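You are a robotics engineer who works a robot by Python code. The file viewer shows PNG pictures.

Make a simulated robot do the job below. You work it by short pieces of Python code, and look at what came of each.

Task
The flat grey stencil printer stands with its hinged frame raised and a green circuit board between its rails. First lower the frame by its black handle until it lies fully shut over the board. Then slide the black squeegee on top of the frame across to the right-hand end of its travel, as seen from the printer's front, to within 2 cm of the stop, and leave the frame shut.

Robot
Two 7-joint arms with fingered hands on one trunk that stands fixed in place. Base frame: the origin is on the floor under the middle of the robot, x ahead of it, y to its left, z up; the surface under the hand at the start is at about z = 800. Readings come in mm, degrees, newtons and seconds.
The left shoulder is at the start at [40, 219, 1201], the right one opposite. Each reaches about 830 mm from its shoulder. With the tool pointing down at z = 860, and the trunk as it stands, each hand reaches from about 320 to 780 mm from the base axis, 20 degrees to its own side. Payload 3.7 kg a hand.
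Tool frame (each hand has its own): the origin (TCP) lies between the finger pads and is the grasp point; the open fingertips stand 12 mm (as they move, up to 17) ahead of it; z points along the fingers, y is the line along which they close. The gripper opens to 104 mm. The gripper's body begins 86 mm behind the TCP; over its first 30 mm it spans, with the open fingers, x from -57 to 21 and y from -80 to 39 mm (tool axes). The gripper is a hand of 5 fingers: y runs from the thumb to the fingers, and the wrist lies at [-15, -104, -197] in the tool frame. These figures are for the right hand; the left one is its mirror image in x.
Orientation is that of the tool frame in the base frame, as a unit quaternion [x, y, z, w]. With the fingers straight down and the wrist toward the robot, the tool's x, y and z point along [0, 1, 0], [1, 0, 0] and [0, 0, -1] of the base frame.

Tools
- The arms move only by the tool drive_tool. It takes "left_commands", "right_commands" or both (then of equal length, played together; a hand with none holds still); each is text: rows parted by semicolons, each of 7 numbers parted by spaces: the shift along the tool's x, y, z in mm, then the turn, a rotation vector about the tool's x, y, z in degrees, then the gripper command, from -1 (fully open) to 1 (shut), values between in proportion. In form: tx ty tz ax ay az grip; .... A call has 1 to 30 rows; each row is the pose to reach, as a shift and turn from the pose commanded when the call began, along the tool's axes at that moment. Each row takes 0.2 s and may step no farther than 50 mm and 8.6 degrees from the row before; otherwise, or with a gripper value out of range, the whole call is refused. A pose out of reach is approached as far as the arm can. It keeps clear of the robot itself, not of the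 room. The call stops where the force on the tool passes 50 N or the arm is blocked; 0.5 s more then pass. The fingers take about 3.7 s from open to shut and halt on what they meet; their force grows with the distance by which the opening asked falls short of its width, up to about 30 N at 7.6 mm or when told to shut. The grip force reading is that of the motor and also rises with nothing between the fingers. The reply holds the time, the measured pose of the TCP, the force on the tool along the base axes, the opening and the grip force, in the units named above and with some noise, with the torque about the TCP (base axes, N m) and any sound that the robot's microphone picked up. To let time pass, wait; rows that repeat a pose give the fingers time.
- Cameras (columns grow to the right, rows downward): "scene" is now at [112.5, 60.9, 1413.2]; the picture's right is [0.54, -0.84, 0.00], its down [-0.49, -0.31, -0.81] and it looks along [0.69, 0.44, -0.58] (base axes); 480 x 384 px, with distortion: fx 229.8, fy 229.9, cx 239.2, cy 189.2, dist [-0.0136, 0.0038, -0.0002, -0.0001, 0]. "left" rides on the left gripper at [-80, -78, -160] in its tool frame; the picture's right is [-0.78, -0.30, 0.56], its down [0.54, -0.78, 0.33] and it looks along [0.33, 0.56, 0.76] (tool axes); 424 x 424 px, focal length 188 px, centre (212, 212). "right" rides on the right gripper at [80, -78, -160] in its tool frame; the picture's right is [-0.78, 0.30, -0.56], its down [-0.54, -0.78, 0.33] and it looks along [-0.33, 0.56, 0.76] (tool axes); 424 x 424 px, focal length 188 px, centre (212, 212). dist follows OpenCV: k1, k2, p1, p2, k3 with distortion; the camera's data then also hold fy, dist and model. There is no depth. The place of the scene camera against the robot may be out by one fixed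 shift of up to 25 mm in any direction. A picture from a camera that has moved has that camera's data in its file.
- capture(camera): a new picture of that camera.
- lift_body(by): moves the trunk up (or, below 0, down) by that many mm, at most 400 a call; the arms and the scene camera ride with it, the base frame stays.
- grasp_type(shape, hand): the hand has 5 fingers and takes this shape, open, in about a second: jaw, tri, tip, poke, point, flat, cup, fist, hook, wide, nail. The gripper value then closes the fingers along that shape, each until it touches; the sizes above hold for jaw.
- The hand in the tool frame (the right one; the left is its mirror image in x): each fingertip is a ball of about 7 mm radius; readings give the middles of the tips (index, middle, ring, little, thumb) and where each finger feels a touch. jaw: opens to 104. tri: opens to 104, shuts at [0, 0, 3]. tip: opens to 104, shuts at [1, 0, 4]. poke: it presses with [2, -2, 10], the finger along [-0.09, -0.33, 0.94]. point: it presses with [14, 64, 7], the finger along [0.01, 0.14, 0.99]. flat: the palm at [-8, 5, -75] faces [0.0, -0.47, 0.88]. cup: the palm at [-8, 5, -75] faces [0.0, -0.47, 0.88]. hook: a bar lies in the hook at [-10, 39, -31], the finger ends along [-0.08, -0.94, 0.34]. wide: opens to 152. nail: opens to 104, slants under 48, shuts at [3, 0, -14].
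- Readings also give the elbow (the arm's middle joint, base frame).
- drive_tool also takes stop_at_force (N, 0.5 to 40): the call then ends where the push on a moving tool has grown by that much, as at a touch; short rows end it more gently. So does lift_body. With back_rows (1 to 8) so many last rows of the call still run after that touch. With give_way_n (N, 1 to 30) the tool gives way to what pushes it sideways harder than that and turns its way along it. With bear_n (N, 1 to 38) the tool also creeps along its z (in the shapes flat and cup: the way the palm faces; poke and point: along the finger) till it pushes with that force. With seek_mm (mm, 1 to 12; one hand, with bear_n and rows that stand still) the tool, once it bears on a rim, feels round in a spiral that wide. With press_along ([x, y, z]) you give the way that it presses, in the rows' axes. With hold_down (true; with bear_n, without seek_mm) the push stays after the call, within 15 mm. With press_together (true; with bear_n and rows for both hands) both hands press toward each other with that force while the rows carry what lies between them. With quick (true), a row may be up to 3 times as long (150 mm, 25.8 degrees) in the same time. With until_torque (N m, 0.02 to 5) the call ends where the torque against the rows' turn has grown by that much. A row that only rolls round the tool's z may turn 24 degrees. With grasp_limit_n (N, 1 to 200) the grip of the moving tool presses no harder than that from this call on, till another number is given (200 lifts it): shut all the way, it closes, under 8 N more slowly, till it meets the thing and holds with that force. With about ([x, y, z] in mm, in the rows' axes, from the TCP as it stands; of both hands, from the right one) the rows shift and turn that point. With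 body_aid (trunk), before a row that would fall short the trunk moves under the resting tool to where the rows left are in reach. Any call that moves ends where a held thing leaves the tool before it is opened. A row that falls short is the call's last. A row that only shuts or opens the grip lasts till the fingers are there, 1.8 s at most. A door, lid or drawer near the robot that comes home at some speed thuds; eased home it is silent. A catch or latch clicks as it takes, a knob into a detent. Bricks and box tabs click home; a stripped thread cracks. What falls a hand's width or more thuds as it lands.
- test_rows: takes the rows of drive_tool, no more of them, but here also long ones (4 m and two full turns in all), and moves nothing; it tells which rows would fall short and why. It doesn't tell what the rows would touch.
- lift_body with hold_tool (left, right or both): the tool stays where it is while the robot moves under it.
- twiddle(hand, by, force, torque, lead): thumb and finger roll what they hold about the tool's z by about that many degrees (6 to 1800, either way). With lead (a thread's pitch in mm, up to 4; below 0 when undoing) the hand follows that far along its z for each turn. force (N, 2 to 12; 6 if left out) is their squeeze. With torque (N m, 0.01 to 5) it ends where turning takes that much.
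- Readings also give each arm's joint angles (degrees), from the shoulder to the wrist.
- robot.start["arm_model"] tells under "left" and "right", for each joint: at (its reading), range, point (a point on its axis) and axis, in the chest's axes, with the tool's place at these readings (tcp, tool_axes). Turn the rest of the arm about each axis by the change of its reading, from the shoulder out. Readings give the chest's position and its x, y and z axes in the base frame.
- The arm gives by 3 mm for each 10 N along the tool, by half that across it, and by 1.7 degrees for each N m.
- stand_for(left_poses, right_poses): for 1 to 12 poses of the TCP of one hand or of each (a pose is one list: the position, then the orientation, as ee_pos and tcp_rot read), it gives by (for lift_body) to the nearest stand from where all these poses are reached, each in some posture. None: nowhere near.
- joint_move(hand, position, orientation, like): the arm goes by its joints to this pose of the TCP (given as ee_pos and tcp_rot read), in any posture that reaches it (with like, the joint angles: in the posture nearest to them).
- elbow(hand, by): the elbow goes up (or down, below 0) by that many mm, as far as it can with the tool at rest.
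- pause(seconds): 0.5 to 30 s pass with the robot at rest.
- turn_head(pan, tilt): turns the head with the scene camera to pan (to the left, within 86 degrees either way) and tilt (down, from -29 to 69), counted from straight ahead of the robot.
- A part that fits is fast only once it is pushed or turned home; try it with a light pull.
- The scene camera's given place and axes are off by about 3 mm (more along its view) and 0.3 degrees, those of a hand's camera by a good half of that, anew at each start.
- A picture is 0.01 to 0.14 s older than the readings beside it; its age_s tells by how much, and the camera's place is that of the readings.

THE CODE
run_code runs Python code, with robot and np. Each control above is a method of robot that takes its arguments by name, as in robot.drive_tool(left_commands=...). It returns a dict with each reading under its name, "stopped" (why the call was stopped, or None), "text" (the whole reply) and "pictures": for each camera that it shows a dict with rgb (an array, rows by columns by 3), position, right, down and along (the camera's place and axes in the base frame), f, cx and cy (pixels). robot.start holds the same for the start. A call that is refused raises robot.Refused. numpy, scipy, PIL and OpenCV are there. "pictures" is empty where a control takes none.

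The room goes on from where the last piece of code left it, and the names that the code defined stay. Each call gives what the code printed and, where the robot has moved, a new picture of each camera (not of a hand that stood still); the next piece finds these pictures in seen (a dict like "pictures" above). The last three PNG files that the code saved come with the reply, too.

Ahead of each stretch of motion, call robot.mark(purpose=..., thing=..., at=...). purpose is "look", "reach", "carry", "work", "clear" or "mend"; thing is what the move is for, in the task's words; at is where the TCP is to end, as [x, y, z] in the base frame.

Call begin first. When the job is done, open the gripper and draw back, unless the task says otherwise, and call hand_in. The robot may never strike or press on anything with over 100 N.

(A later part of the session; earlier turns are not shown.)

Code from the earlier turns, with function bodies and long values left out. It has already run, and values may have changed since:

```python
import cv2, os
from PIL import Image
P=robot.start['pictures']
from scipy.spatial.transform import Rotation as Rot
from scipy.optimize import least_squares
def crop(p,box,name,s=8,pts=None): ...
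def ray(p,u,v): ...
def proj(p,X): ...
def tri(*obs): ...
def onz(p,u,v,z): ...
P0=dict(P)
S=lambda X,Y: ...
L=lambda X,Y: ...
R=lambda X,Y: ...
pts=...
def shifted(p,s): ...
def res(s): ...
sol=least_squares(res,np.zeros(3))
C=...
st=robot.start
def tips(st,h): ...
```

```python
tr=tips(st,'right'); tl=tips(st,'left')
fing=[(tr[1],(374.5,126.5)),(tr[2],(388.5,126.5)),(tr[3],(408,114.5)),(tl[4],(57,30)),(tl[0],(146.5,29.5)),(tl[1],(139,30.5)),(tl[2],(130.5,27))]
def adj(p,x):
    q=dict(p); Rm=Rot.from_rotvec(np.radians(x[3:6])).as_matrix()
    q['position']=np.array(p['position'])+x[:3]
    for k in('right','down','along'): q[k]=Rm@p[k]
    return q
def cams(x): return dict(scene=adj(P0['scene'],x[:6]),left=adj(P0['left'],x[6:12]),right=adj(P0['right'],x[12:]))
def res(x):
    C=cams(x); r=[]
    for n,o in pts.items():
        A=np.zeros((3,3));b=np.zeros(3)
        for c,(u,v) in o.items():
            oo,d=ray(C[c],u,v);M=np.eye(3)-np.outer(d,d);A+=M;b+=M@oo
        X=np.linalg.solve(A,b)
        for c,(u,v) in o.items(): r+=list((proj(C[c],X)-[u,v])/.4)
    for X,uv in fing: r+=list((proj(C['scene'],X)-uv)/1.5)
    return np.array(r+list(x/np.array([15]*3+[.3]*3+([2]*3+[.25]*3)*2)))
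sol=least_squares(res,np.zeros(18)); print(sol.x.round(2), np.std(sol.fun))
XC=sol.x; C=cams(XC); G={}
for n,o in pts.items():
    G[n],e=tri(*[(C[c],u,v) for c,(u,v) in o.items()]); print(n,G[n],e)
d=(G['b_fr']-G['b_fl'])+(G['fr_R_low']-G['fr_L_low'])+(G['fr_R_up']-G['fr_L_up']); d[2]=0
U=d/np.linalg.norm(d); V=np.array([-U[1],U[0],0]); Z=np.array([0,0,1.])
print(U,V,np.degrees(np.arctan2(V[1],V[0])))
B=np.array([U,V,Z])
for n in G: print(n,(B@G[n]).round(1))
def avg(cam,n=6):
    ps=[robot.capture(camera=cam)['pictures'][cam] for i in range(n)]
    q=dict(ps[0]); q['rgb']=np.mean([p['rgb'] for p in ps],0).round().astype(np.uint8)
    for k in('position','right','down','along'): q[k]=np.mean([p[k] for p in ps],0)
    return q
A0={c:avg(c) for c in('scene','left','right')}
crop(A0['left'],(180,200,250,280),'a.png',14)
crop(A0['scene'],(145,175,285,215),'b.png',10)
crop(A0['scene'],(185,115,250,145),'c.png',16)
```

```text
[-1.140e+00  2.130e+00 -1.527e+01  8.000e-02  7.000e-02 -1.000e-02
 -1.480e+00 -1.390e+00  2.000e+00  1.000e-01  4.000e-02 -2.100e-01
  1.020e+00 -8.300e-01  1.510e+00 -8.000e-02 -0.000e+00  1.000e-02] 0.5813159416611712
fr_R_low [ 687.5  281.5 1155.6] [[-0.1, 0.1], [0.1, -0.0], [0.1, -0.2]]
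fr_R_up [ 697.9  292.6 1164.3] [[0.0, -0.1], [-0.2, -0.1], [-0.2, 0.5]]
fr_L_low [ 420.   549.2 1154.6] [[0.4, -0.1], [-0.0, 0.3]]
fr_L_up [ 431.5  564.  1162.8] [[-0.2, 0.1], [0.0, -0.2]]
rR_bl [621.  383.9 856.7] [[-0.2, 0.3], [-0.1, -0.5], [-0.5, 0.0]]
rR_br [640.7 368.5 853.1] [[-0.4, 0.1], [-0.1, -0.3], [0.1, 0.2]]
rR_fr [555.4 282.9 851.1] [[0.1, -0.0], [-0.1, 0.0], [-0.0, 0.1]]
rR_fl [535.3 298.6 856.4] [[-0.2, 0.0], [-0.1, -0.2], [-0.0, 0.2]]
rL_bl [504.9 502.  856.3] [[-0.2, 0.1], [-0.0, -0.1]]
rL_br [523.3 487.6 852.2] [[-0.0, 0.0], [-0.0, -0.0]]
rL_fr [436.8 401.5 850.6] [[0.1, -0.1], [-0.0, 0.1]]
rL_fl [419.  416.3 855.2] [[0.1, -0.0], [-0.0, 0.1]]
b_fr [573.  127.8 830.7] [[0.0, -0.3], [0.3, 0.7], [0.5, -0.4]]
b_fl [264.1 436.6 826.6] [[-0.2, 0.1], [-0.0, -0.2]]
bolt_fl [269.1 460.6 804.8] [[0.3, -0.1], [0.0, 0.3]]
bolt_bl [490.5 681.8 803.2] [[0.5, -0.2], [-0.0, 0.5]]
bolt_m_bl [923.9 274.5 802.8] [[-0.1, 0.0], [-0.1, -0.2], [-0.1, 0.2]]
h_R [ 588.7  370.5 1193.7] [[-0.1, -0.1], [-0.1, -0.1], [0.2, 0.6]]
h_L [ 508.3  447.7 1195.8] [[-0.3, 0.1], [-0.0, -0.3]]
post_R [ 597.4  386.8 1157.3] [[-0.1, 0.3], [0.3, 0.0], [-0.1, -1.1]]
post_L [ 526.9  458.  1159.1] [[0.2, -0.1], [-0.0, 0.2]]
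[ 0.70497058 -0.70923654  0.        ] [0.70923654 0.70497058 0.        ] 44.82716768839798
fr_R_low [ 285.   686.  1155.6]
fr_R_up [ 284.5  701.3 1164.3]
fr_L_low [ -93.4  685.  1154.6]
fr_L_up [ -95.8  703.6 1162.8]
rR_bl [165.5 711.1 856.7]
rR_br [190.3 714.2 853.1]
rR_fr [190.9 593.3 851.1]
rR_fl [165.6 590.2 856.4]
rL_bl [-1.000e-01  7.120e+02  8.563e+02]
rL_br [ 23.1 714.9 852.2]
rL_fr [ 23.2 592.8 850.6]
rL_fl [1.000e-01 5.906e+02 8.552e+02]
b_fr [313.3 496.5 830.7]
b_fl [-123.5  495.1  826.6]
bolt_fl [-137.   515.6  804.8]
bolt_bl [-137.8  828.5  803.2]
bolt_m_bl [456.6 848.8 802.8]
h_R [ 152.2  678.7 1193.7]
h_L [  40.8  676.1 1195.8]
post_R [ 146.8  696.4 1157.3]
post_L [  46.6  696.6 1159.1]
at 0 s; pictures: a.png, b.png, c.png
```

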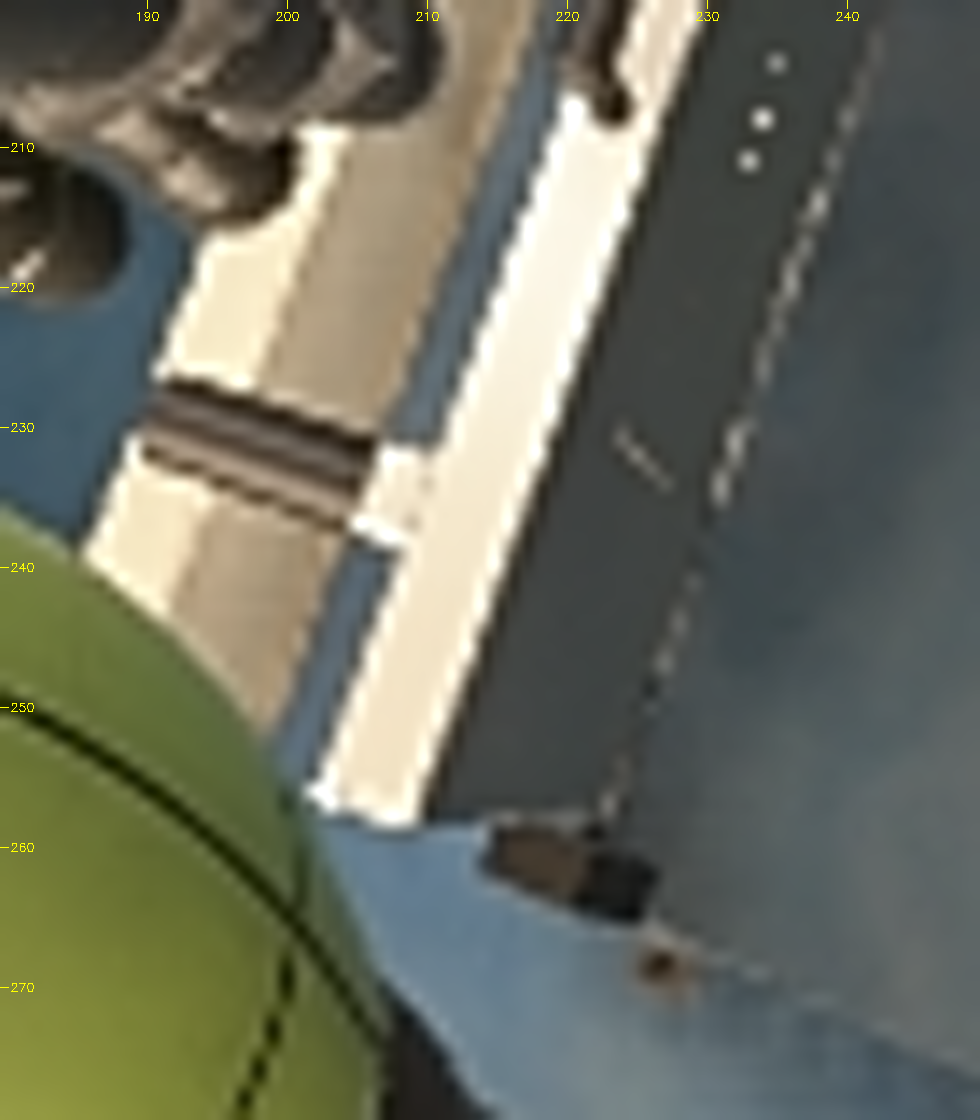

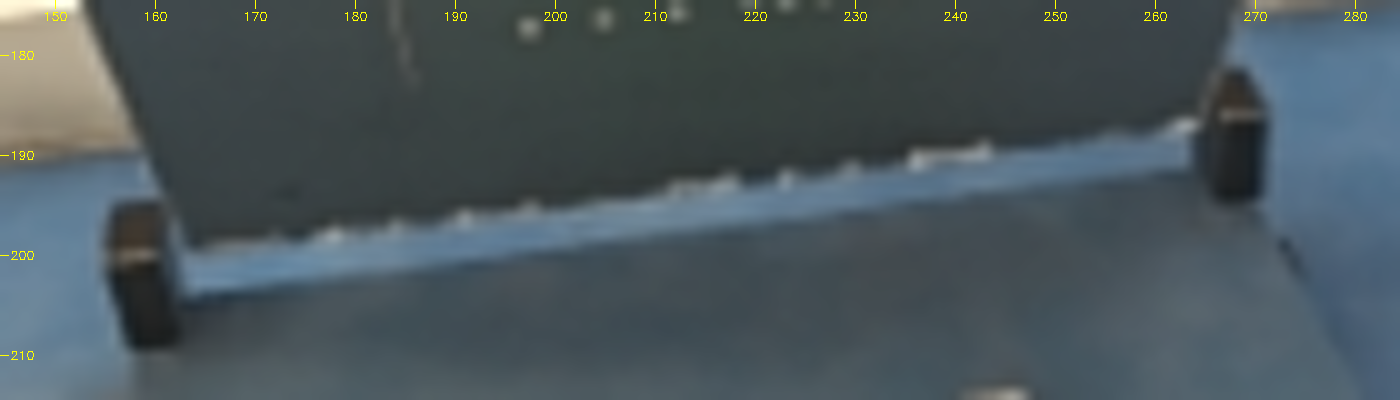

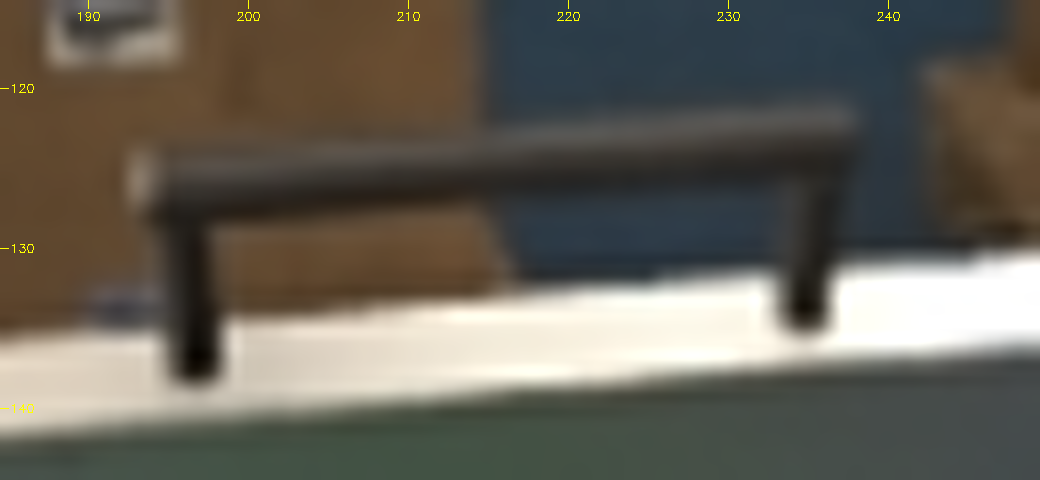

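```python
La=lambda X,Y:(180+X/14-.5,200+Y/14-.5)
Sb=lambda X,Y:(145+X/10-.5,175+Y/10-.5)
def T(**o):
    X,e=tri(*[(C[c],u,v) for c,(u,v) in o.items()]); return (B@X).round(1),e
def onU(p,u,v,Uv):
    o,d=ray(p,u,v); o=B@o; d=B@d; return (o+d*(Uv-o[0])/d[0]).round(1)
print('back edge L',T(scene=Sb(188,250),left=La(603,817)))
print('back edge R',T(scene=Sb(1198,124),right=R(515,520),left=L(431,344)))
print('blockL top fl',T(scene=Sb(108,258),left=La(570,897)))
print('blockL top fr',T(scene=Sb(160,255),left=La(590,850)))
print('blockL top bl',T(scene=Sb(112,203),left=La(478,860)))
print('blockL top br',T(scene=Sb(162,200),left=La(495,822)))
print('blockL bot fl',T(scene=Sb(132,351),left=La(643,925)))
print('blockL bot fr',T(scene=Sb(181,347),left=La(659,874)))
print('blockR bot fr',T(scene=Sb(1262,200),right=R(554,560)))
print('blockR top fr',T(scene=Sb(1268,112),right=R(560,514)))
# two planes through back edge
def plane(p,a,b):
    o,d1=ray(p,*a);_,d2=ray(p,*b);n=np.cross(d1,d2);n/=np.linalg.norm(n);return B@n,n@o
for uv in [La(140,455),La(148,432),La(168,378),La(378,440),La(350,530),La(425,452),La(400,548),La(620,435),La(670,488)]:
    o,d=ray(C['left'],*uv); o=B@o; d=B@d
    print([ (o+d*(z-o[2])/d[2]).round(0).tolist() for z in (1120,1080,1040,1000)])
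print(T(scene=S(307,308),left=La(620,435)),T(scene=S(338,440),left=La(670,488)))
```

```text
back edge L (array([-95.1, 816.4, 884.6]), [[-0.1, 0.0], [-0.0, -0.1]])
back edge R (array([283.4, 816.8, 880. ]), [[-0.5, 0.5], [-0.9, 0.3], [-0.2, -1.3]])
blockL top fl (array([-121.3,  817.3,  885.5]), [[0.3, -0.1], [-0.0, 0.3]])
blockL top fr (array([-105.4,  818.2,  882.6]), [[-0.1, 0.0], [-0.0, -0.1]])
blockL top bl (array([-122.6,  852.8,  884.2]), [[0.4, -0.1], [-0.0, 0.4]])
blockL top br (array([-108. ,  854.8,  880.6]), [[-0.3, 0.1], [0.0, -0.3]])
blockL bot fl (array([-123.3,  817.5,  841. ]), [[-0.0, 0.0], [-0.0, -0.0]])
blockL bot fr (array([-107.1,  820.1,  837.5]), [[-0.2, 0.1], [-0.0, -0.2]])
blockR bot fr (array([317.5, 825. , 834.2]), [[-0.2, -0.0], [0.2, 0.1]])
blockR top fr (array([318.2, 831.5, 873.4]), [[-0.4, -0.1], [0.5, 0.2]])
[[-45.0, 818.0, 1120.0], [-45.0, 856.0, 1080.0], [-44.0, 895.0, 1040.0], [-43.0, 933.0, 1000.0]]
[[-40.0, 818.0, 1120.0], [-39.0, 857.0, 1080.0], [-37.0, 895.0, 1040.0], [-36.0, 933.0, 1000.0]]
[[-27.0, 818.0, 1120.0], [-24.0, 857.0, 1080.0], [-22.0, 895.0, 1040.0], [-19.0, 933.0, 1000.0]]
[[-26.0, 754.0, 1120.0], [-23.0, 786.0, 1080.0], [-20.0, 819.0, 1040.0], [-18.0, 851.0, 1000.0]]
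[[-46.0, 753.0, 1120.0], [-45.0, 785.0, 1080.0], [-44.0, 817.0, 1040.0], [-43.0, 850.0, 1000.0]]
[[-25.0, 741.0, 1120.0], [-22.0, 772.0, 1080.0], [-20.0, 803.0, 1040.0], [-17.0, 835.0, 1000.0]]
[[-46.0, 738.0, 1120.0], [-45.0, 769.0, 1080.0], [-44.0, 800.0, 1040.0], [-43.0, 831.0, 1000.0]]
[[-10.0, 695.0, 1120.0], [-6.0, 723.0, 1080.0], [-2.0, 750.0, 1040.0], [2.0, 777.0, 1000.0]]
[[-17.0, 680.0, 1120.0], [-14.0, 706.0, 1080.0], [-11.0, 732.0, 1040.0], [-7.0, 757.0, 1000.0]]
(array([  -5.9,  720.8, 1082.8]), [[-0.1, 0.1], [-0.0, -0.1]]) (array([ -4.6, 776.1, 970.7]), [[-0.0, 0.0], [-0.0, -0.0]])
at 0 s; pictures: none, as the robot has not moved
```

```python
print('table edge',B@onz(C['scene'],220,383,800),B@onz(C['scene'],479,312,800))
print('left machine',B@onz(C['scene'],87,290,800),B@onz(C['scene'],107,231,800))
W=lambda u,v,z: B.T@np.array([u,v,z],float)
def ori(pitch,yaw=0):
    p=np.radians(pitch)
    z=np.cos(p)*V-np.sin(p)*Z; y=np.sin(p)*V+np.cos(p)*Z; x=np.cross(y,z)
    return Rot.from_rotvec([0,0,np.radians(yaw)])*Rot.from_matrix(np.array([x,y,z]).T)
def rows(p0,R0,path):
    out=[]
    for p,Rr,g in path:
        t=R0.inv().apply(p-p0); a=np.degrees((R0.inv()*Rr).as_rotvec())
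        out.append(' '.join(f'{v:.2f}' for v in list(t)+list(a))+f' {g:.3f}')
    return '; '.join(out)
HV,HZ=836.,864.; RAD=np.hypot(HV-677,1194.5-HZ); A_open=np.degrees(np.arctan2(1194.5-HZ,HV-677)); print(RAD,A_open)
UH=104.
def hpos(a,u=None): return W(UH if u is None else u,HV-RAD*np.cos(np.radians(a)),HZ+RAD*np.sin(np.radians(a)))
cp=np.array(st['left_ee_pos']); cR=Rot.from_quat(st['left_tcp_rot'])
for p0,p1 in[(100,36),(90,40),(80,45),(70,50),(60,55)]:
    path=[(hpos(A_open)-60*ori(p0).apply([0,0,1]),ori(p0),0)]
    for s in np.linspace(0,1,12): path.append((hpos(A_open*(1-s)),ori(p0+(p1-p0)*s),0))
    r=robot.test_rows(left_commands=rows(cp,cR,path)); print(p0,p1,r['text'])
```

```text
table edge [ 26.39055878 276.2060615  800.        ] [697.7979775  274.05941435 800.        ]
left machine [-304.888929    556.99009055  800.        ] [-304.37943133  786.59024389  800.        ]
366.7577538375978 64.30829245198221
100 36 left hand would fall short: row 10, 11, 12, 13 (row 10: joint 1, 2 at its end (1 is at the shoulder); short by 29.0 mm and 5.0 degrees; another posture of the arm reaches the last pose; with body_aid the robot looks for a place from which the rows are in reach)
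left fingertips at the last pose, as now bent (base frame): [[435.0, 277.0, 910.0], [424.0, 290.0, 910.0], [410.0, 301.0, 913.0], [388.0, 299.0, 922.0], [382.0, 233.0, 816.0]]
90 40 left hand would fall short: row 10, 11, 12, 13 (row 10: joint 1, 2, 6 at its end (1 is at the shoulder); short by 31.0 mm and 4.0 degrees; another posture of the arm reaches the last pose; with body_aid the robot looks for a place from which the rows are in reach)
left fingertips at the last pose, as now bent (base frame): [[437.0, 280.0, 907.0], [426.0, 293.0, 907.0], [413.0, 303.0, 911.0], [391.0, 302.0, 921.0], [379.0, 230.0, 818.0]]
80 45 left hand would fall short: row 10, 11, 12, 13 (row 10: joint 1, 2, 6 at its end (1 is at the shoulder); short by 32.0 mm and 3.0 degrees; another posture of the arm reaches the last pose; with body_aid the robot looks for a place from which the rows are in reach)
left fingertips at the last pose, as now bent (base frame): [[440.0, 282.0, 904.0], [429.0, 295.0, 904.0], [416.0, 306.0, 907.0], [394.0, 305.0, 919.0], [376.0, 228.0, 822.0]]
70 50 left hand would fall short: row 10, 11, 12, 13 (row 10: joint 1, 2, 6 at its end (1 is at the shoulder); short by 33.0 mm and 2.0 degrees; another posture of the arm reaches the last pose; with body_aid the robot looks for a place from which the rows are in reach)
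left fingertips at the last pose, as now bent (base frame): [[442.0, 284.0, 900.0], [431.0, 297.0, 900.0], [418.0, 308.0, 903.0], [397.0, 309.0, 916.0], [374.0, 225.0, 825.0]]
60 55 left hand would fall short: row 10, 11, 12, 13 (row 10: joint 1, 2, 6 at its end (1 is at the shoulder); short by 34.0 mm and 1.0 degrees; another posture of the arm reaches the last pose; with body_aid the robot looks for a place from which the rows are in reach)
left fingertips at the last pose, as now bent (base frame): [[444.0, 286.0, 896.0], [433.0, 299.0, 895.0], [420.0, 310.0, 899.0], [400.0, 312.0, 913.0], [372.0, 223.0, 829.0]]
at 0 s; pictures: scene
```

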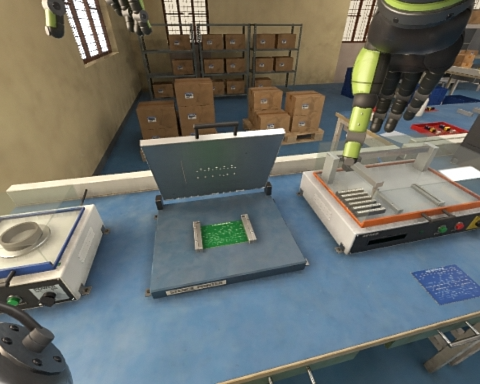

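```python
AM=robot.start['arm_model']; CH=np.array(st['chest position'])
def fk(q,h='left'):
    m=AM[h]; Rm=np.eye(3); t=np.zeros(3); P_=[]
    for i in range(7):
        a=np.array(m['axis'][i]); a/=np.linalg.norm(a); p=np.array(m['point'][i])
        P_.append(Rm@p+t+CH)
        Ri=cv2.Rodrigues(a*np.radians(q[i]-m['at'][i]))[0]
        t=Rm@(p-Ri@p)+t; Rm=Rm@Ri
    return Rm@np.array(m['tcp'])+t+CH, Rm@np.array(m['tool_axes']).T, P_
def ik(p,Rr,q0,h='left',w=0.02):
    lo,hi=np.array(AM[h]['range']).T; Rt=Rr.as_matrix()
    def f(q):
        x,Rm,_=fk(q,h)
        return np.r_[x-p,200*cv2.Rodrigues(Rt.T@Rm)[0].ravel(),w*(q-q0)]
    s=least_squares(f,np.clip(q0,lo+1,hi-1),bounds=(lo,hi))
    return s.x,np.linalg.norm(s.fun[:6])
rng=np.random.default_rng(0)
def sols(p,Rr,h='left',n=30):
    lo,hi=np.array(AM[h]['range']).T; out=[]
    for i in range(n):
        q,e=ik(p,Rr,rng.uniform(lo,hi),h,0.001)
        if e<1: out.append(q)
    out.sort(key=lambda q:fk(q,h)[2][3][2])
    for q in out: print(q.round(0),'elbow',fk(q,h)[2][3].round(0),'margin',np.minimum(q-lo,hi-q).min().round(0))
np.set_printoptions(suppress=True,linewidth=150)
print('pre');sols(hpos(A_open)-60*ori(75).apply([0,0,1]),ori(75))
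print('end');sols(hpos(0),ori(45))
```

```text
pre
[ 88. -23.  44.  94. 109.  87. 162.] elbow [ 338.  108. 1207.] margin 0.0
[  93.   49.  -52.   94. -144.  115. -122.] elbow [ 259.  448. 1226.] margin 0.0
[  93.   49.  -52.   94.   36. -115.   58.] elbow [ 259.  448. 1227.] margin 0.0
[ 102.   52.  -65.   94.   44. -111.   63.] elbow [ 243.  459. 1252.] margin 4.0
[ 106.   53.  -72.   94. -132.  108. -114.] elbow [ 234.  462. 1266.] margin 7.0
[ 107.   54.  -72.   94. -132.  108. -114.] elbow [ 234.  462. 1266.] margin 7.0
[ -65.  125.   96.   94.   53. -104.   69.] elbow [ 221.  465. 1288.] margin 1.0
[-45. 127.  68.  94.  65. -93.  76.] elbow [ 192.  460. 1342.] margin 20.0
[-23. 140.  31.  94. -97.  72. -98.] elbow [ 155.  414. 1425.] margin 7.0
[-21. 143.  26.  94. -93.  69. -98.] elbow [ 151.  401. 1437.] margin 4.0
[-21. 144.  25.  94.  87. -68.  82.] elbow [ 150.  397. 1441.] margin 3.0
[-20. 145.  24.  94.  88. -66.  82.] elbow [ 149.  393. 1444.] margin 2.0
[ 150.  -23.  136.   94. -147.  -28.    5.] elbow [ 201.  109. 1452.] margin 0.0
[ 154.  -18.  143.   94. -164.  -25.   17.] elbow [ 188.  129. 1468.] margin 0.0
end
[ -11.   12.  -30.  117.  105.   80. -103.] elbow [ -1. 275. 891.] margin 27.0
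[  -9.   15.  -34.  117.  107.   84. -102.] elbow [ 11. 292. 894.] margin 27.0
[ -18.   -5.  -17.  117.   96.   60. -107.] elbow [-39. 185. 896.] margin 18.0
[  2.  27. -48. 117. -64. -99.  84.] elbow [ 65. 349. 913.] margin 16.0
[-22. -23.  -5. 117. -95. -41.  73.] elbow [-48.  95. 922.] margin 0.0
[ -22.  -23.   -5.  117.   85.   41. -107.] elbow [-48.  95. 923.] margin 0.0
[-22. -23.  -5. 117. -95. -41.  73.] elbow [-48.  94. 923.] margin 0.0
[ -22.  -23.   -5.  117.   85.   41. -107.] elbow [-48.  94. 923.] margin 0.0
[   8.   31.  -56.  117.  -59. -106.   88.] elbow [ 93. 369. 926.] margin 9.0
[  14.   34.  -63.  117.  -55. -111.   91.] elbow [115. 381. 938.] margin 4.0
[  19.   36.  -69.  117.  -51. -114.   94.] elbow [134. 388. 949.] margin 1.0
[  19.   36.  -69.  117.  -51. -114.   94.] elbow [135. 389. 950.] margin 1.0
[  19.   36.  -69.  117.  -51. -115.   95.] elbow [136. 389. 951.] margin 0.0
[  20.   36.  -70.  117.  -50. -115.   95.] elbow [137. 390. 951.] margin 0.0
at 0 s; pictures: none, as the robot has not moved
```

```python
def orih(pitch,sk=15): return ori(pitch)*Rot.from_rotvec([0,np.radians(-sk),0])
print(B@orih(75).apply([0,0,1]))
lo,hi=np.array(AM['left']['range']).T
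def ikm(p,Rr,q0):
    Rt=Rr.as_matrix()
    def f(q):
        x,Rm,_=fk(q); m=np.minimum(q-lo,hi-q)
        return np.r_[x-p,200*cv2.Rodrigues(Rt.T@Rm)[0].ravel(),.02*(q-q0),.08*np.maximum(0,25-m)]
    s=least_squares(f,np.clip(q0,lo+1,hi-1),bounds=(lo,hi)); return s.x,np.linalg.norm(s.fun[:6])
for p0,p1,sk in[(80,45,15),(70,45,15),(90,40,15)]:
    print(p0,p1,sk)
    q=np.array([90,50,-55,94,44,-100,63.])
    q,e=ikm(hpos(A_open)-60*orih(p0,sk).apply([0,0,1]),orih(p0,sk),q); qpre=q.copy(); print('pre',q.round(0),round(e,1))
    for s in np.linspace(0,1,7):
        q,e=ikm(hpos(A_open*(1-s)),orih(p0+(p1-p0)*s,sk),q); Pj=fk(q)[2]
        print(q.round(0),round(e,1),'elb',Pj[3].round(0),'wr',Pj[5].round(0))
    q0=np.array(st['left_joint angles'])
    print([ (B@fk(q0+(qpre-q0)*s)[0]).round(0).tolist() for s in np.linspace(0,1,8)])
```

```text
[ 0.25881905  0.25       -0.9330127 ]
80 45 15
pre [106.  63. -69.  96.  58. -97.  71.] 0.0
[ 99.  65. -72.  99.  55. -90.  76.] 0.0 elb [ 189.  498. 1233.] wr [ 411.  355. 1360.]
[ 99.  69. -79. 119.  49. -92.  90.] 0.0 elb [ 167.  509. 1227.] wr [ 358.  302. 1310.]
[103.  70. -94. 134.  39. -96. 106.] 0.0 elb [ 166.  509. 1230.] wr [ 312.  256. 1248.]
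[ 111.   62. -121.  143.   26. -102.  127.] 0.1 elb [ 197.  490. 1253.] wr [ 273.  217. 1177.]
[  96.   52. -126.  143.    9. -115.  138.] 0.1 elb [ 249.  458. 1211.] wr [ 243.  188. 1097.]
[  40.   52.  -86.  135.  -31. -115.  111.] 0.1 elb [ 177.  456. 1041.] wr [ 224.  168. 1011.]
[  8.  42. -62. 121. -56. -98. 105.] 0.0 elb [ 85. 419. 959.] wr [214. 158. 922.]
[[-53.0, 506.0, 1399.0], [-117.0, 554.0, 1359.0], [-147.0, 594.0, 1304.0], [-139.0, 625.0, 1250.0], [-99.0, 650.0, 1212.0], [-39.0, 665.0, 1198.0], [27.0, 671.0, 1212.0], [88.0, 667.0, 1252.0]]
70 45 15
pre [100.  66. -66. 107.  49. -96.  74.] 0.0
[ 94.  67. -69. 107.  44. -89.  79.] 0.0 elb [ 181.  503. 1218.] wr [ 392.  336. 1334.]
[ 94.  70. -77. 124.  38. -93.  92.] 0.0 elb [ 166.  510. 1216.] wr [ 344.  288. 1287.]
[ 99.  69. -94. 137.  29. -99. 107.] 0.0 elb [ 170.  508. 1222.] wr [ 301.  245. 1228.]
[ 109.   60. -122.  144.   19. -106.  128.] 0.1 elb [ 208.  485. 1248.] wr [ 266.  210. 1160.]
[ 109.   39. -145.  143.   17. -115.  157.] 0.4 elb [ 286.  409. 1269.] wr [ 240.  184. 1086.]
[  97.   36. -147.  136.   10. -115.  160.] 23.5 elb [ 305.  394. 1216.] wr [ 235.  184. 1024.]
[  33.   47.  -92.  121.  -43. -113.  118.] 0.1 elb [ 167.  436. 1007.] wr [214. 158. 922.]
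[[-53.0, 506.0, 1399.0], [-114.0, 554.0, 1356.0], [-143.0, 593.0, 1300.0], [-137.0, 623.0, 1247.0], [-101.0, 647.0, 1210.0], [-45.0, 662.0, 1196.0], [22.0, 667.0, 1210.0], [88.0, 657.0, 1249.0]]
90 40 15
pre [110.  60. -73.  84.  67. -98.  66.] 0.0
[106.  63. -78.  90.  66. -91.  72.] 0.0 elb [ 196.  491. 1251.] wr [ 433.  376. 1381.]
[105.  69. -83. 113.  58. -91.  88.] 0.0 elb [ 169.  507. 1239.] wr [ 373.  317. 1329.]
[106.  70. -94. 131.  46. -94. 105.] 0.0 elb [ 162.  510. 1236.] wr [ 321.  264. 1262.]
[ 112.   63. -119.  142.   29. -100.  126.] 0.1 elb [ 192.  493. 1254.] wr [ 277.  221. 1184.]
[  96.   52. -126.  143.    9. -115.  138.] 0.1 elb [ 249.  458. 1211.] wr [ 243.  188. 1097.]
[  33.   51.  -80.  134.  -38. -113.  107.] 0.1 elb [ 162.  452. 1023.] wr [ 221.  166. 1002.]
[  6.  40. -61. 118. -64. -96. 105.] 0.0 elb [ 75. 411. 951.] wr [211. 155. 904.]
[[-53.0, 506.0, 1399.0], [-121.0, 556.0, 1362.0], [-152.0, 597.0, 1306.0], [-141.0, 631.0, 1250.0], [-97.0, 655.0, 1211.0], [-33.0, 671.0, 1197.0], [32.0, 677.0, 1211.0], [88.0, 677.0, 1252.0]]
at 0 s; pictures: none, as the robot has not moved
```

```python
for p0,p1,sk in[(90,70,0),(90,80,0),(90,90,0),(80,50,15),(90,60,15),(90,70,15),(90,80,15),(90,60,25),(90,70,25),(90,50,30)]:
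    path=[(hpos(A_open)-60*orih(p0,sk).apply([0,0,1]),orih(p0,sk),0)]
    for s in np.linspace(0,1,12): path.append((hpos(A_open*(1-s)),orih(p0+(p1-p0)*s,sk),0))
    r=robot.test_rows(left_commands=rows(cp,cR,path)); print(p0,p1,sk,r['text'].split('\n')[0][:220])
rp=np.array(st['right_ee_pos']); rR=Rot.from_quat(st['right_tcp_rot'])
for p0,p1,sk in[(40,45,0),(50,45,0),(55,45,0),(60,45,0),(65,45,0)]:
    path=[(hpos(A_open,110)-60*orih(p0,sk).apply([0,0,1]),orih(p0,sk),0)]
    for s in np.linspace(0,1,12): path.append((hpos(A_open*(1-s),110),orih(p0+(p1-p0)*s,sk),0))
    r=robot.test_rows(right_commands=rows(rp,rR,path)); print('R',p0,p1,sk,r['text'].split('\n')[0][:220])
print(r.keys())
```

```text
90 70 0 left hand would fall short: row 12, 13 (row 12: joint 1, 2 at its end (1 is at the shoulder); short by 37.0 mm and 2.0 degrees; another posture of the arm reaches the last pose; with body_aid the robot looks for a place 
90 80 0 left hand would fall short: row 12, 13 (row 12: joint 1, 2 at its end (1 is at the shoulder); short by 5.0 mm and 0.0 degrees; another posture of the arm reaches the last pose; with body_aid the robot looks for a place f
90 90 0 left hand would fall short: row 13 (row 13: joint 1, 2 at its end (1 is at the shoulder); short by 7.0 mm and 0.0 degrees; another posture of the arm reaches the last pose; with body_aid the robot looks for a place from 
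80 50 15 left hand would fall short: row 10, 11, 12, 13 (row 10: joint 1, 2, 4 at its end (1 is at the shoulder); short by 4.0 mm and 0.0 degrees; another posture of the arm reaches the last pose; with body_aid the robot looks fo
90 60 15 left hand would fall short: row 11, 12, 13 (row 11: joint 1, 2 at its end (1 is at the shoulder); short by 10.0 mm and 1.0 degrees; another posture of the arm reaches the last pose; with body_aid the robot looks for a pl
90 70 15 left hand would fall short: row 12, 13 (row 12: joint 1, 2 at its end (1 is at the shoulder); short by 20.0 mm and 1.0 degrees; another posture of the arm reaches the last pose; with body_aid the robot looks for a place 
90 80 15 left hand would fall short: row 13 (row 13: joint 1, 2, 7 at its end (1 is at the shoulder); short by 24.0 mm and 1.0 degrees; another posture of the arm reaches the last pose; with body_aid the robot looks for a place f
90 60 25 left hand would fall short: row 9, 10, 11, 12, 13 (row 9: joint 4 at its end (1 is at the shoulder); short by 37.0 mm and 3.0 degrees; another posture of the arm reaches the last pose; with body_aid the robot looks for a
90 70 25 left hand would fall short: row 10, 12, 13 (row 10: joint 4 at its end (1 is at the shoulder); short by 36.0 mm and 2.0 degrees; another posture of the arm reaches the last pose; with body_aid the robot looks for a place
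90 50 30 left hand would fall short: row 8, 9, 10, 11, 12, 13 (row 8: joint 4 at its end (1 is at the shoulder); short by 25.0 mm and 3.0 degrees; another posture of the arm reaches the last pose; with body_aid the robot looks fo
R 40 45 0 right hand would fall short: row 2 (row 2: joint 2 at its end (1 is at the shoulder); short by 43.0 mm and 0.0 degrees; another posture of the arm reaches the last pose; with body_aid the robot looks for a place from whi
R 50 45 0 right hand would fall short: row 1, 2, 3 (row 1: the arm would meet the robot's body; short by 29.0 mm and 5.0 degrees; another posture of the arm reaches the last pose; with body_aid the robot looks for a place from whi
R 55 45 0 right hand would fall short: row 1, 2, 3 (row 1: the arm would meet the robot's body; short by 53.0 mm and 9.0 degrees; another posture of the arm reaches the last pose; with body_aid the robot looks for a place from whi
R 60 45 0 right hand would fall short: row 1, 2, 3 (row 1: the arm would meet the robot's body; short by 80.0 mm and 14.0 degrees; another posture of the arm reaches the last pose; with body_aid the robot looks for a place from wh
R 65 45 0 right hand would fall short: row 1, 2, 3, 4 (row 1: the arm would meet the robot's body; short by 108.0 mm and 17.0 degrees; another posture of the arm reaches the last pose; with body_aid the robot looks for a place fro
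dict_keys(['stopped', 'text', 'right hand would fall short', 'right fingertips at the last pose, as now bent (base frame)', 'pictures'])
at 0 s; pictures: scene
```

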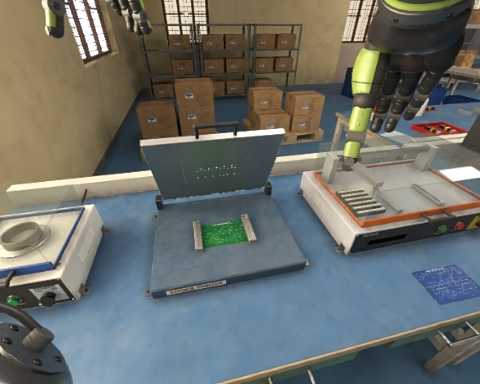

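```python
UH=108.
CH0=CH.copy()
for d,p0,p1,sk in[(50,90,85,0),(80,95,80,0),(80,100,75,0),(100,95,75,0)]:
    CH=CH0-[0,0,d]; print(d,p0,p1,sk)
    q=np.array(st['left_joint angles'])
    q,e=ikm(hpos(A_open)-60*orih(p0,sk).apply([0,0,1]),orih(p0,sk),q); print('pre',q.round(0),round(e,1))
    for s in np.linspace(0,1,7):
        q,e=ikm(hpos(A_open*(1-s)),orih(p0+(p1-p0)*s,sk),q); Pj=fk(q)[2]
        print(q.round(0),round(e,1),'elb',Pj[3].round(0),'wr',Pj[5].round(0))
    for yaw in (0,-90):
      qq=q.copy()
      for u in(-35,100,230):
        qq,e=ikm(W(u,655,945),ori(85,yaw),qq); print('sq',yaw,u,qq.round(0),round(e,1))
CH=CH0.copy()
```

```text
50 90 85 0
pre [-38. 141.  56.  64.  91. -90.  57.] 0.0
[-44. 133.  61.  75.  84. -89.  65.] 0.0 elb [ 207.  437. 1312.] wr [ 472.  338. 1392.]
[-42. 129.  61.  94.  81. -92.  79.] 0.0 elb [ 188.  456. 1303.] wr [ 428.  294. 1355.]
[-41. 127.  58. 110.  80. -92.  92.] 0.0 elb [ 182.  463. 1297.] wr [ 390.  256. 1308.]
[-43. 127.  54. 122.  77. -90. 106.] 0.0 elb [ 189.  461. 1293.] wr [ 358.  225. 1252.]
[-47. 131.  48. 130.  71. -87. 121.] 0.0 elb [ 211.  447. 1292.] wr [ 334.  201. 1189.]
[-55. 138.  42. 133.  61. -83. 135.] 0.1 elb [ 248.  422. 1280.] wr [ 319.  186. 1121.]
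[-65. 144.  37. 131.  51. -81. 146.] 0.1 elb [ 286.  396. 1247.] wr [ 312.  179. 1051.]
sq 0 -35 [-42.  95.  35. 116.  49. -73.  83.] 0.0
sq 0 100 [-52. 130.  33. 103.  62. -63. 105.] 0.0
sq 0 230 [-66. 147.  47.  84.  69. -65. 102.] 8.1
sq -90 -35 [-27. 121. -14.  82.   4.  48.  83.] 0.0
sq -90 100 [-48. 129.  12.  78.   0.  39.  98.] 0.0
sq -90 230 [-65. 143.  29.  63.  -3.  39. 110.] 0.1
80 95 80 0
pre [-41. 147.  58.  46.  95. -95.  47.] 0.1
[-44. 138.  62.  63.  90. -93.  57.] 0.0 elb [ 218.  417. 1295.] wr [ 484.  350. 1400.]
[-40. 131.  61.  87.  87. -94.  73.] 0.0 elb [ 191.  445. 1286.] wr [ 436.  302. 1361.]
[-38. 128.  58. 105.  85. -93.  88.] 0.0 elb [ 178.  457. 1280.] wr [ 394.  260. 1311.]
[-41. 128.  57. 119.  80. -93. 103.] 0.0 elb [ 183.  460. 1271.] wr [ 358.  225. 1252.]
[-45. 131.  52. 129.  73. -91. 118.] 0.0 elb [ 204.  449. 1267.] wr [ 330.  197. 1185.]
[-53. 137.  45. 134.  63. -89. 134.] 0.0 elb [ 241.  424. 1258.] wr [ 311.  178. 1114.]
[-63. 144.  40. 134.  52. -89. 147.] 0.1 elb [ 284.  394. 1227.] wr [ 301.  168. 1040.]
sq 0 -35 [-42.  94.  41. 116.  52. -78.  79.] 0.0
sq 0 100 [-50. 128.  36. 103.  64. -67. 100.] 0.0
sq 0 230 [-66. 147.  52.  81.  70. -70.  98.] 0.6
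sq -90 -35 [-23. 123. -16.  82.   2.  51.  87.] 0.0
sq -90 100 [-44. 129.  12.  78.  -5.  42. 103.] 0.0
sq -90 230 [-62. 142.  31.  63.  -8.  41. 115.] 0.1
80 100 75 0
pre [ -53.  147.   88.   38.   74. -106.   41.] 5.1
[-47. 140.  66.  56.  91. -97.  53.] 0.0 elb [ 232.  409. 1290.] wr [ 497.  363. 1407.]
[-41. 132.  62.  84.  90. -95.  71.] 0.0 elb [ 195.  443. 1286.] wr [ 445.  311. 1366.]
[-39. 128.  59. 104.  86. -93.  87.] 0.0 elb [ 179.  457. 1280.] wr [ 398.  264. 1314.]
[-41. 128.  57. 119.  80. -93. 103.] 0.0 elb [ 183.  460. 1271.] wr [ 358.  225. 1252.]
[-45. 131.  52. 130.  72. -91. 119.] 0.0 elb [ 206.  446. 1269.] wr [ 327.  193. 1182.]
[-53. 139.  45. 136.  61. -91. 137.] 0.1 elb [ 249.  416. 1259.] wr [ 304.  171. 1106.]
[-66. 147.  40. 134.  49. -94. 151.] 0.3 elb [ 296.  381. 1219.] wr [ 291.  158. 1028.]
sq 0 -35 [-42.  94.  42. 116.  52. -78.  79.] 0.0
sq 0 100 [-50. 128.  37. 103.  64. -67. 100.] 0.0
sq 0 230 [-66. 147.  52.  81.  70. -70.  98.] 0.6
sq -90 -35 [-23. 122. -15.  82.   2.  51.  87.] 0.0
sq -90 100 [-44. 129.  13.  78.  -5.  42. 103.] 0.0
sq -90 230 [-62. 142.  31.  63.  -8.  41. 115.] 0.1
100 95 75 0
pre [ -50.  147.   86.   41.   73. -105.   43.] 2.4
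[-45. 140.  67.  59.  87. -96.  54.] 0.0 elb [ 226.  410. 1274.] wr [ 484.  350. 1400.]
[-39. 133.  62.  85.  87. -96.  72.] 0.0 elb [ 191.  440. 1273.] wr [ 434.  300. 1359.]
[-36. 129.  58. 104.  85. -94.  87.] 0.0 elb [ 175.  452. 1270.] wr [ 390.  256. 1308.]
[-37. 129.  56. 119.  81. -94. 102.] 0.0 elb [ 178.  455. 1264.] wr [ 352.  219. 1247.]
[-43. 132.  53. 130.  73. -93. 118.] 0.0 elb [ 201.  445. 1256.] wr [ 323.  190. 1178.]
[-51. 138.  47. 136.  63. -93. 135.] 0.1 elb [ 240.  418. 1248.] wr [ 302.  169. 1104.]
[-62. 146.  41. 136.  52. -94. 149.] 0.1 elb [ 287.  384. 1214.] wr [ 291.  158. 1027.]
sq 0 -35 [-42.  94.  45. 115.  54. -80.  76.] 0.0
sq 0 100 [-48. 127.  39. 103.  66. -69.  97.] 0.0
sq 0 230 [-64. 147.  53.  81.  72. -72.  96.] 0.1
sq -90 -35 [-20. 123. -16.  81.   0.  52.  90.] 0.0
sq -90 100 [-42. 128.  13.  78.  -8.  44. 107.] 0.0
sq -90 230 [-60. 142.  32.  63. -11.  43. 118.] 0.1
at 0 s; pictures: none, as the robot has not moved
```

```python
UH=102.
pre=hpos(A_open)+[0,0,50]
robot.mark(purpose='reach',thing='black handle of the frame',at=hpos(A_open).round(0).tolist())
r=robot.lift_body(by=-80); print(r['text'])
cp=np.array(r['left_ee_pos']); cR=Rot.from_quat(r['left_tcp_rot'])
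for p0,p1 in[(90,85),(90,80),(92,76)]:
    path=[(pre,ori(p0),0)]
    for s in np.linspace(0,1,12): path.append((hpos(A_open*(1-s)),ori(p0+(p1-p0)*s),0))
    path.append((hpos(-2),ori(p1),0))
    t=robot.test_rows(left_commands=rows(cp,cR,path)); print(p0,p1,t['text'].split('\n')[0][:220])
```

```text
clock: 1.5
left_ee_pos: [322.3, 396.7, 1316.6]
left_tcp_rot: [0.707, 0.708, 0.0, 0.001]
left_ft_force: [0.1, 0.6, -0.5]
left_ft_torque: [0.01, 0.01, 0.0]
left_finger_gap: 103.5
left_finger_force: 0.0
left_shape: jaw
left_fingertips: [[-5.3, 57.5, 2.9], [10.8, 58.8, 3.8], [28.8, 60.3, 0.1], [43.0, 56.4, -18.8], [0.7, -59.2, 1.3]]
left_joint angles: [15.1, 127.8, 28.4, 86.3, 124.4, -93.3, 13.9]
left_elbow: [5.6, 463.2, 1319.6]
right_ee_pos: [418.3, 79.5, 1205.2]
right_tcp_rot: [0.707, 0.707, -0.001, 0.0]
right_ft_force: [-0.1, 0.0, -0.6]
right_ft_torque: [0.0, -0.01, 0.01]
right_finger_gap: 103.8
right_finger_force: 0.0
right_shape: jaw
right_fingertips: [[5.8, 58.0, 2.8], [-11.4, 59.3, 4.3], [-28.0, 58.8, 0.1], [-42.4, 56.1, -19.9], [0.7, -59.2, 2.2]]
right_joint angles: [132.0, 3.7, -84.8, 82.7, 94.3, -96.1, 79.5]
right_elbow: [274.1, -222.4, 1336.4]
trunk travel left (down, up): [-357.0, 114.0]
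chest position: [0.8, 1.9, 1119.6]
chest axes: [[1.0, 0.0, -0.0004], [0.0, 1.0, -0.0019], [0.0004, 0.0019, 1.0]]
head pan, tilt: [32.5, 35.6]
90 85 every row is in reach
90 80 every row is in reach
92 76 every row is in reach
at 2 s; pictures: scene, right, left
```

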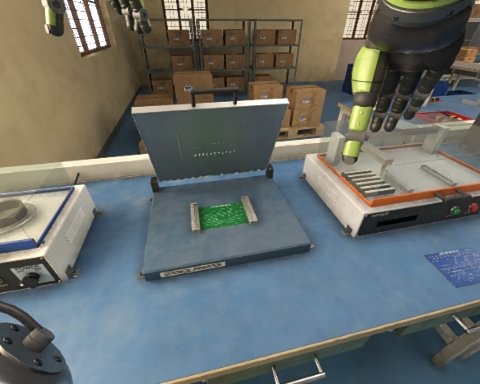

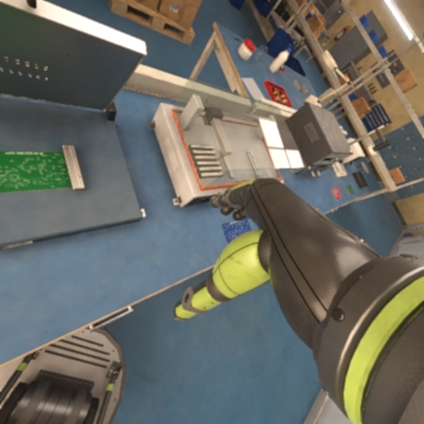

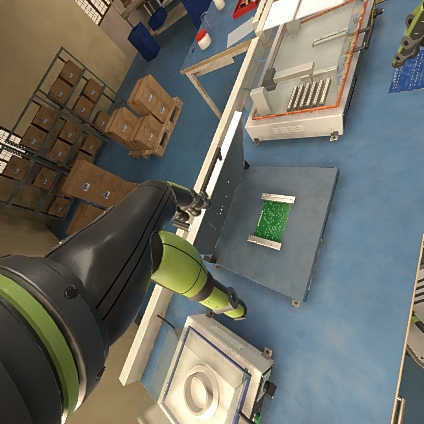

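```python
from scipy.spatial.transform import Slerp
P1=dict(seen)
def ease(n):
    s=np.arange(1,n+1)/n; return s*s*(3-2*s)
def line(p0,R0,g0,p1,R1,g1,n,arch=0):
    sl=Slerp([0,1],Rot.concatenate([R0,R1]))
    return [(p0+(p1-p0)*s+np.array([0,0,arch*4*s*(1-s)]),sl(s),g0+(g1-g0)*(i+1)/n) for i,s in enumerate(ease(n))]
gv=lambda gap:1-gap/52
def show(r):
    p=np.array(r['left_ee_pos']); Rm=Rot.from_quat(r['left_tcp_rot'])
    print('stopped',r['stopped'],'UVZ',(B@p).round(1),'z',(B@Rm.apply([0,0,1])).round(3),'F',(B@np.array(r['left_ft_force'])).round(1),'T',(B@np.array(r['left_ft_torque'])).round(2))
    print('\n'.join(l for l in r['text'].split('\n') if not l.startswith(('right','chest axes','head','trunk'))))
def go(path,**kw):
    global cp,cR,cg
    r=robot.drive_tool(left_commands=rows(cp,cR,path),**kw)
    if r['stopped'] or 'give_way_n' in kw or 'bear_n' in kw:
        cp=np.array(r['left_ee_pos']); cR=Rot.from_quat(r['left_tcp_rot'])
    else: cp,cR=path[-1][0],path[-1][1]
    cg=path[-1][2]; show(r); return r
pre=hpos(A_open)+[0,0,45]
path=line(cp,cR,-1,pre,ori(92),gv(52),11,arch=12)
t=robot.test_rows(left_commands=rows(cp,cR,path)); print(t['text'])
if 'every row' in t['text']:
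    r=go(path)
```

```text
every row is in reach
left fingertips at the last pose, as now bent (base frame): [[596.0, 442.0, 1234.0], [585.0, 455.0, 1233.0], [574.0, 467.0, 1237.0], [561.0, 476.0, 1256.0], [509.0, 364.0, 1239.0]]
stopped None UVZ [ 102.3  677.7 1238.6] z [-0.002 -0.038 -0.999] F [-0.6  0.8  0.2] T [0. 0. 0.]
clock: 5.0
left_ee_pos: [552.8, 405.2, 1238.6]
left_tcp_rot: [0.386, 0.923, -0.017, -0.008]
left_ft_force: [0.1, 1.0, 0.2]
left_ft_torque: [0.0, 0.0, 0.0]
left_finger_gap: 52.9
left_finger_force: 0.0
left_shape: jaw
left_fingertips: [[-5.9, 33.0, 3.9], [11.3, 32.8, 3.6], [26.4, 33.0, -0.4], [43.2, 36.0, -11.8], [-0.1, -34.2, 3.4]]
left_joint angles: [-34.5, 144.1, 48.8, 58.8, 98.7, -89.5, 53.0]
left_elbow: [201.5, 392.6, 1331.8]
left joints allow a turn about the tool's z of: [80.0, -20.0]
chest position: [2.1, 2.2, 1119.4]
at 5 s; pictures: scene, left
```

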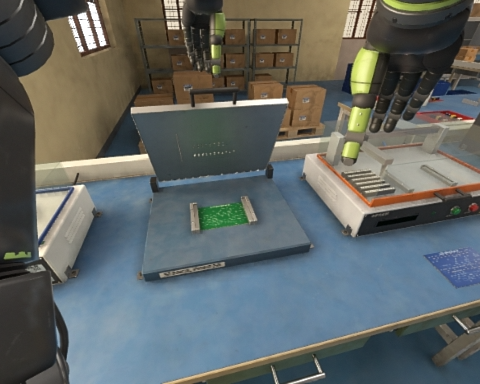

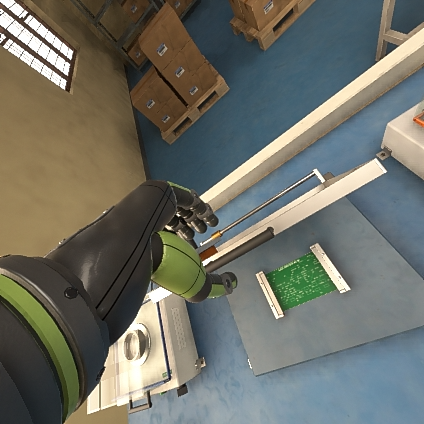

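```python
def sc(p): return adj(p,XC[:6])
P2={'left':avg('left',4),'scene':sc(avg('scene',4))}
mp=[W(152,677,1194.5),W(120,677,1194.5),W(90,677,1194.5),W(41,677,1194.5),W(285,685.5,1155),W(285,703,1163.5),W(285,816.5,883),W(315,836,864),W(315,836,884),W(315,818,840),W(-123,500,840),W(315,500,840)]+[G[k] for k in G if k.startswith('r')]
crop(P2['left'],(190,130,410,330),'a.png',6,[proj(P2['left'],x) for x in mp])
crop(P2['scene'],(125,50,320,290),'b.png',5,[proj(P2['scene'],x) for x in mp])
```

```text
at 5 s; pictures: a.png, b.png
```

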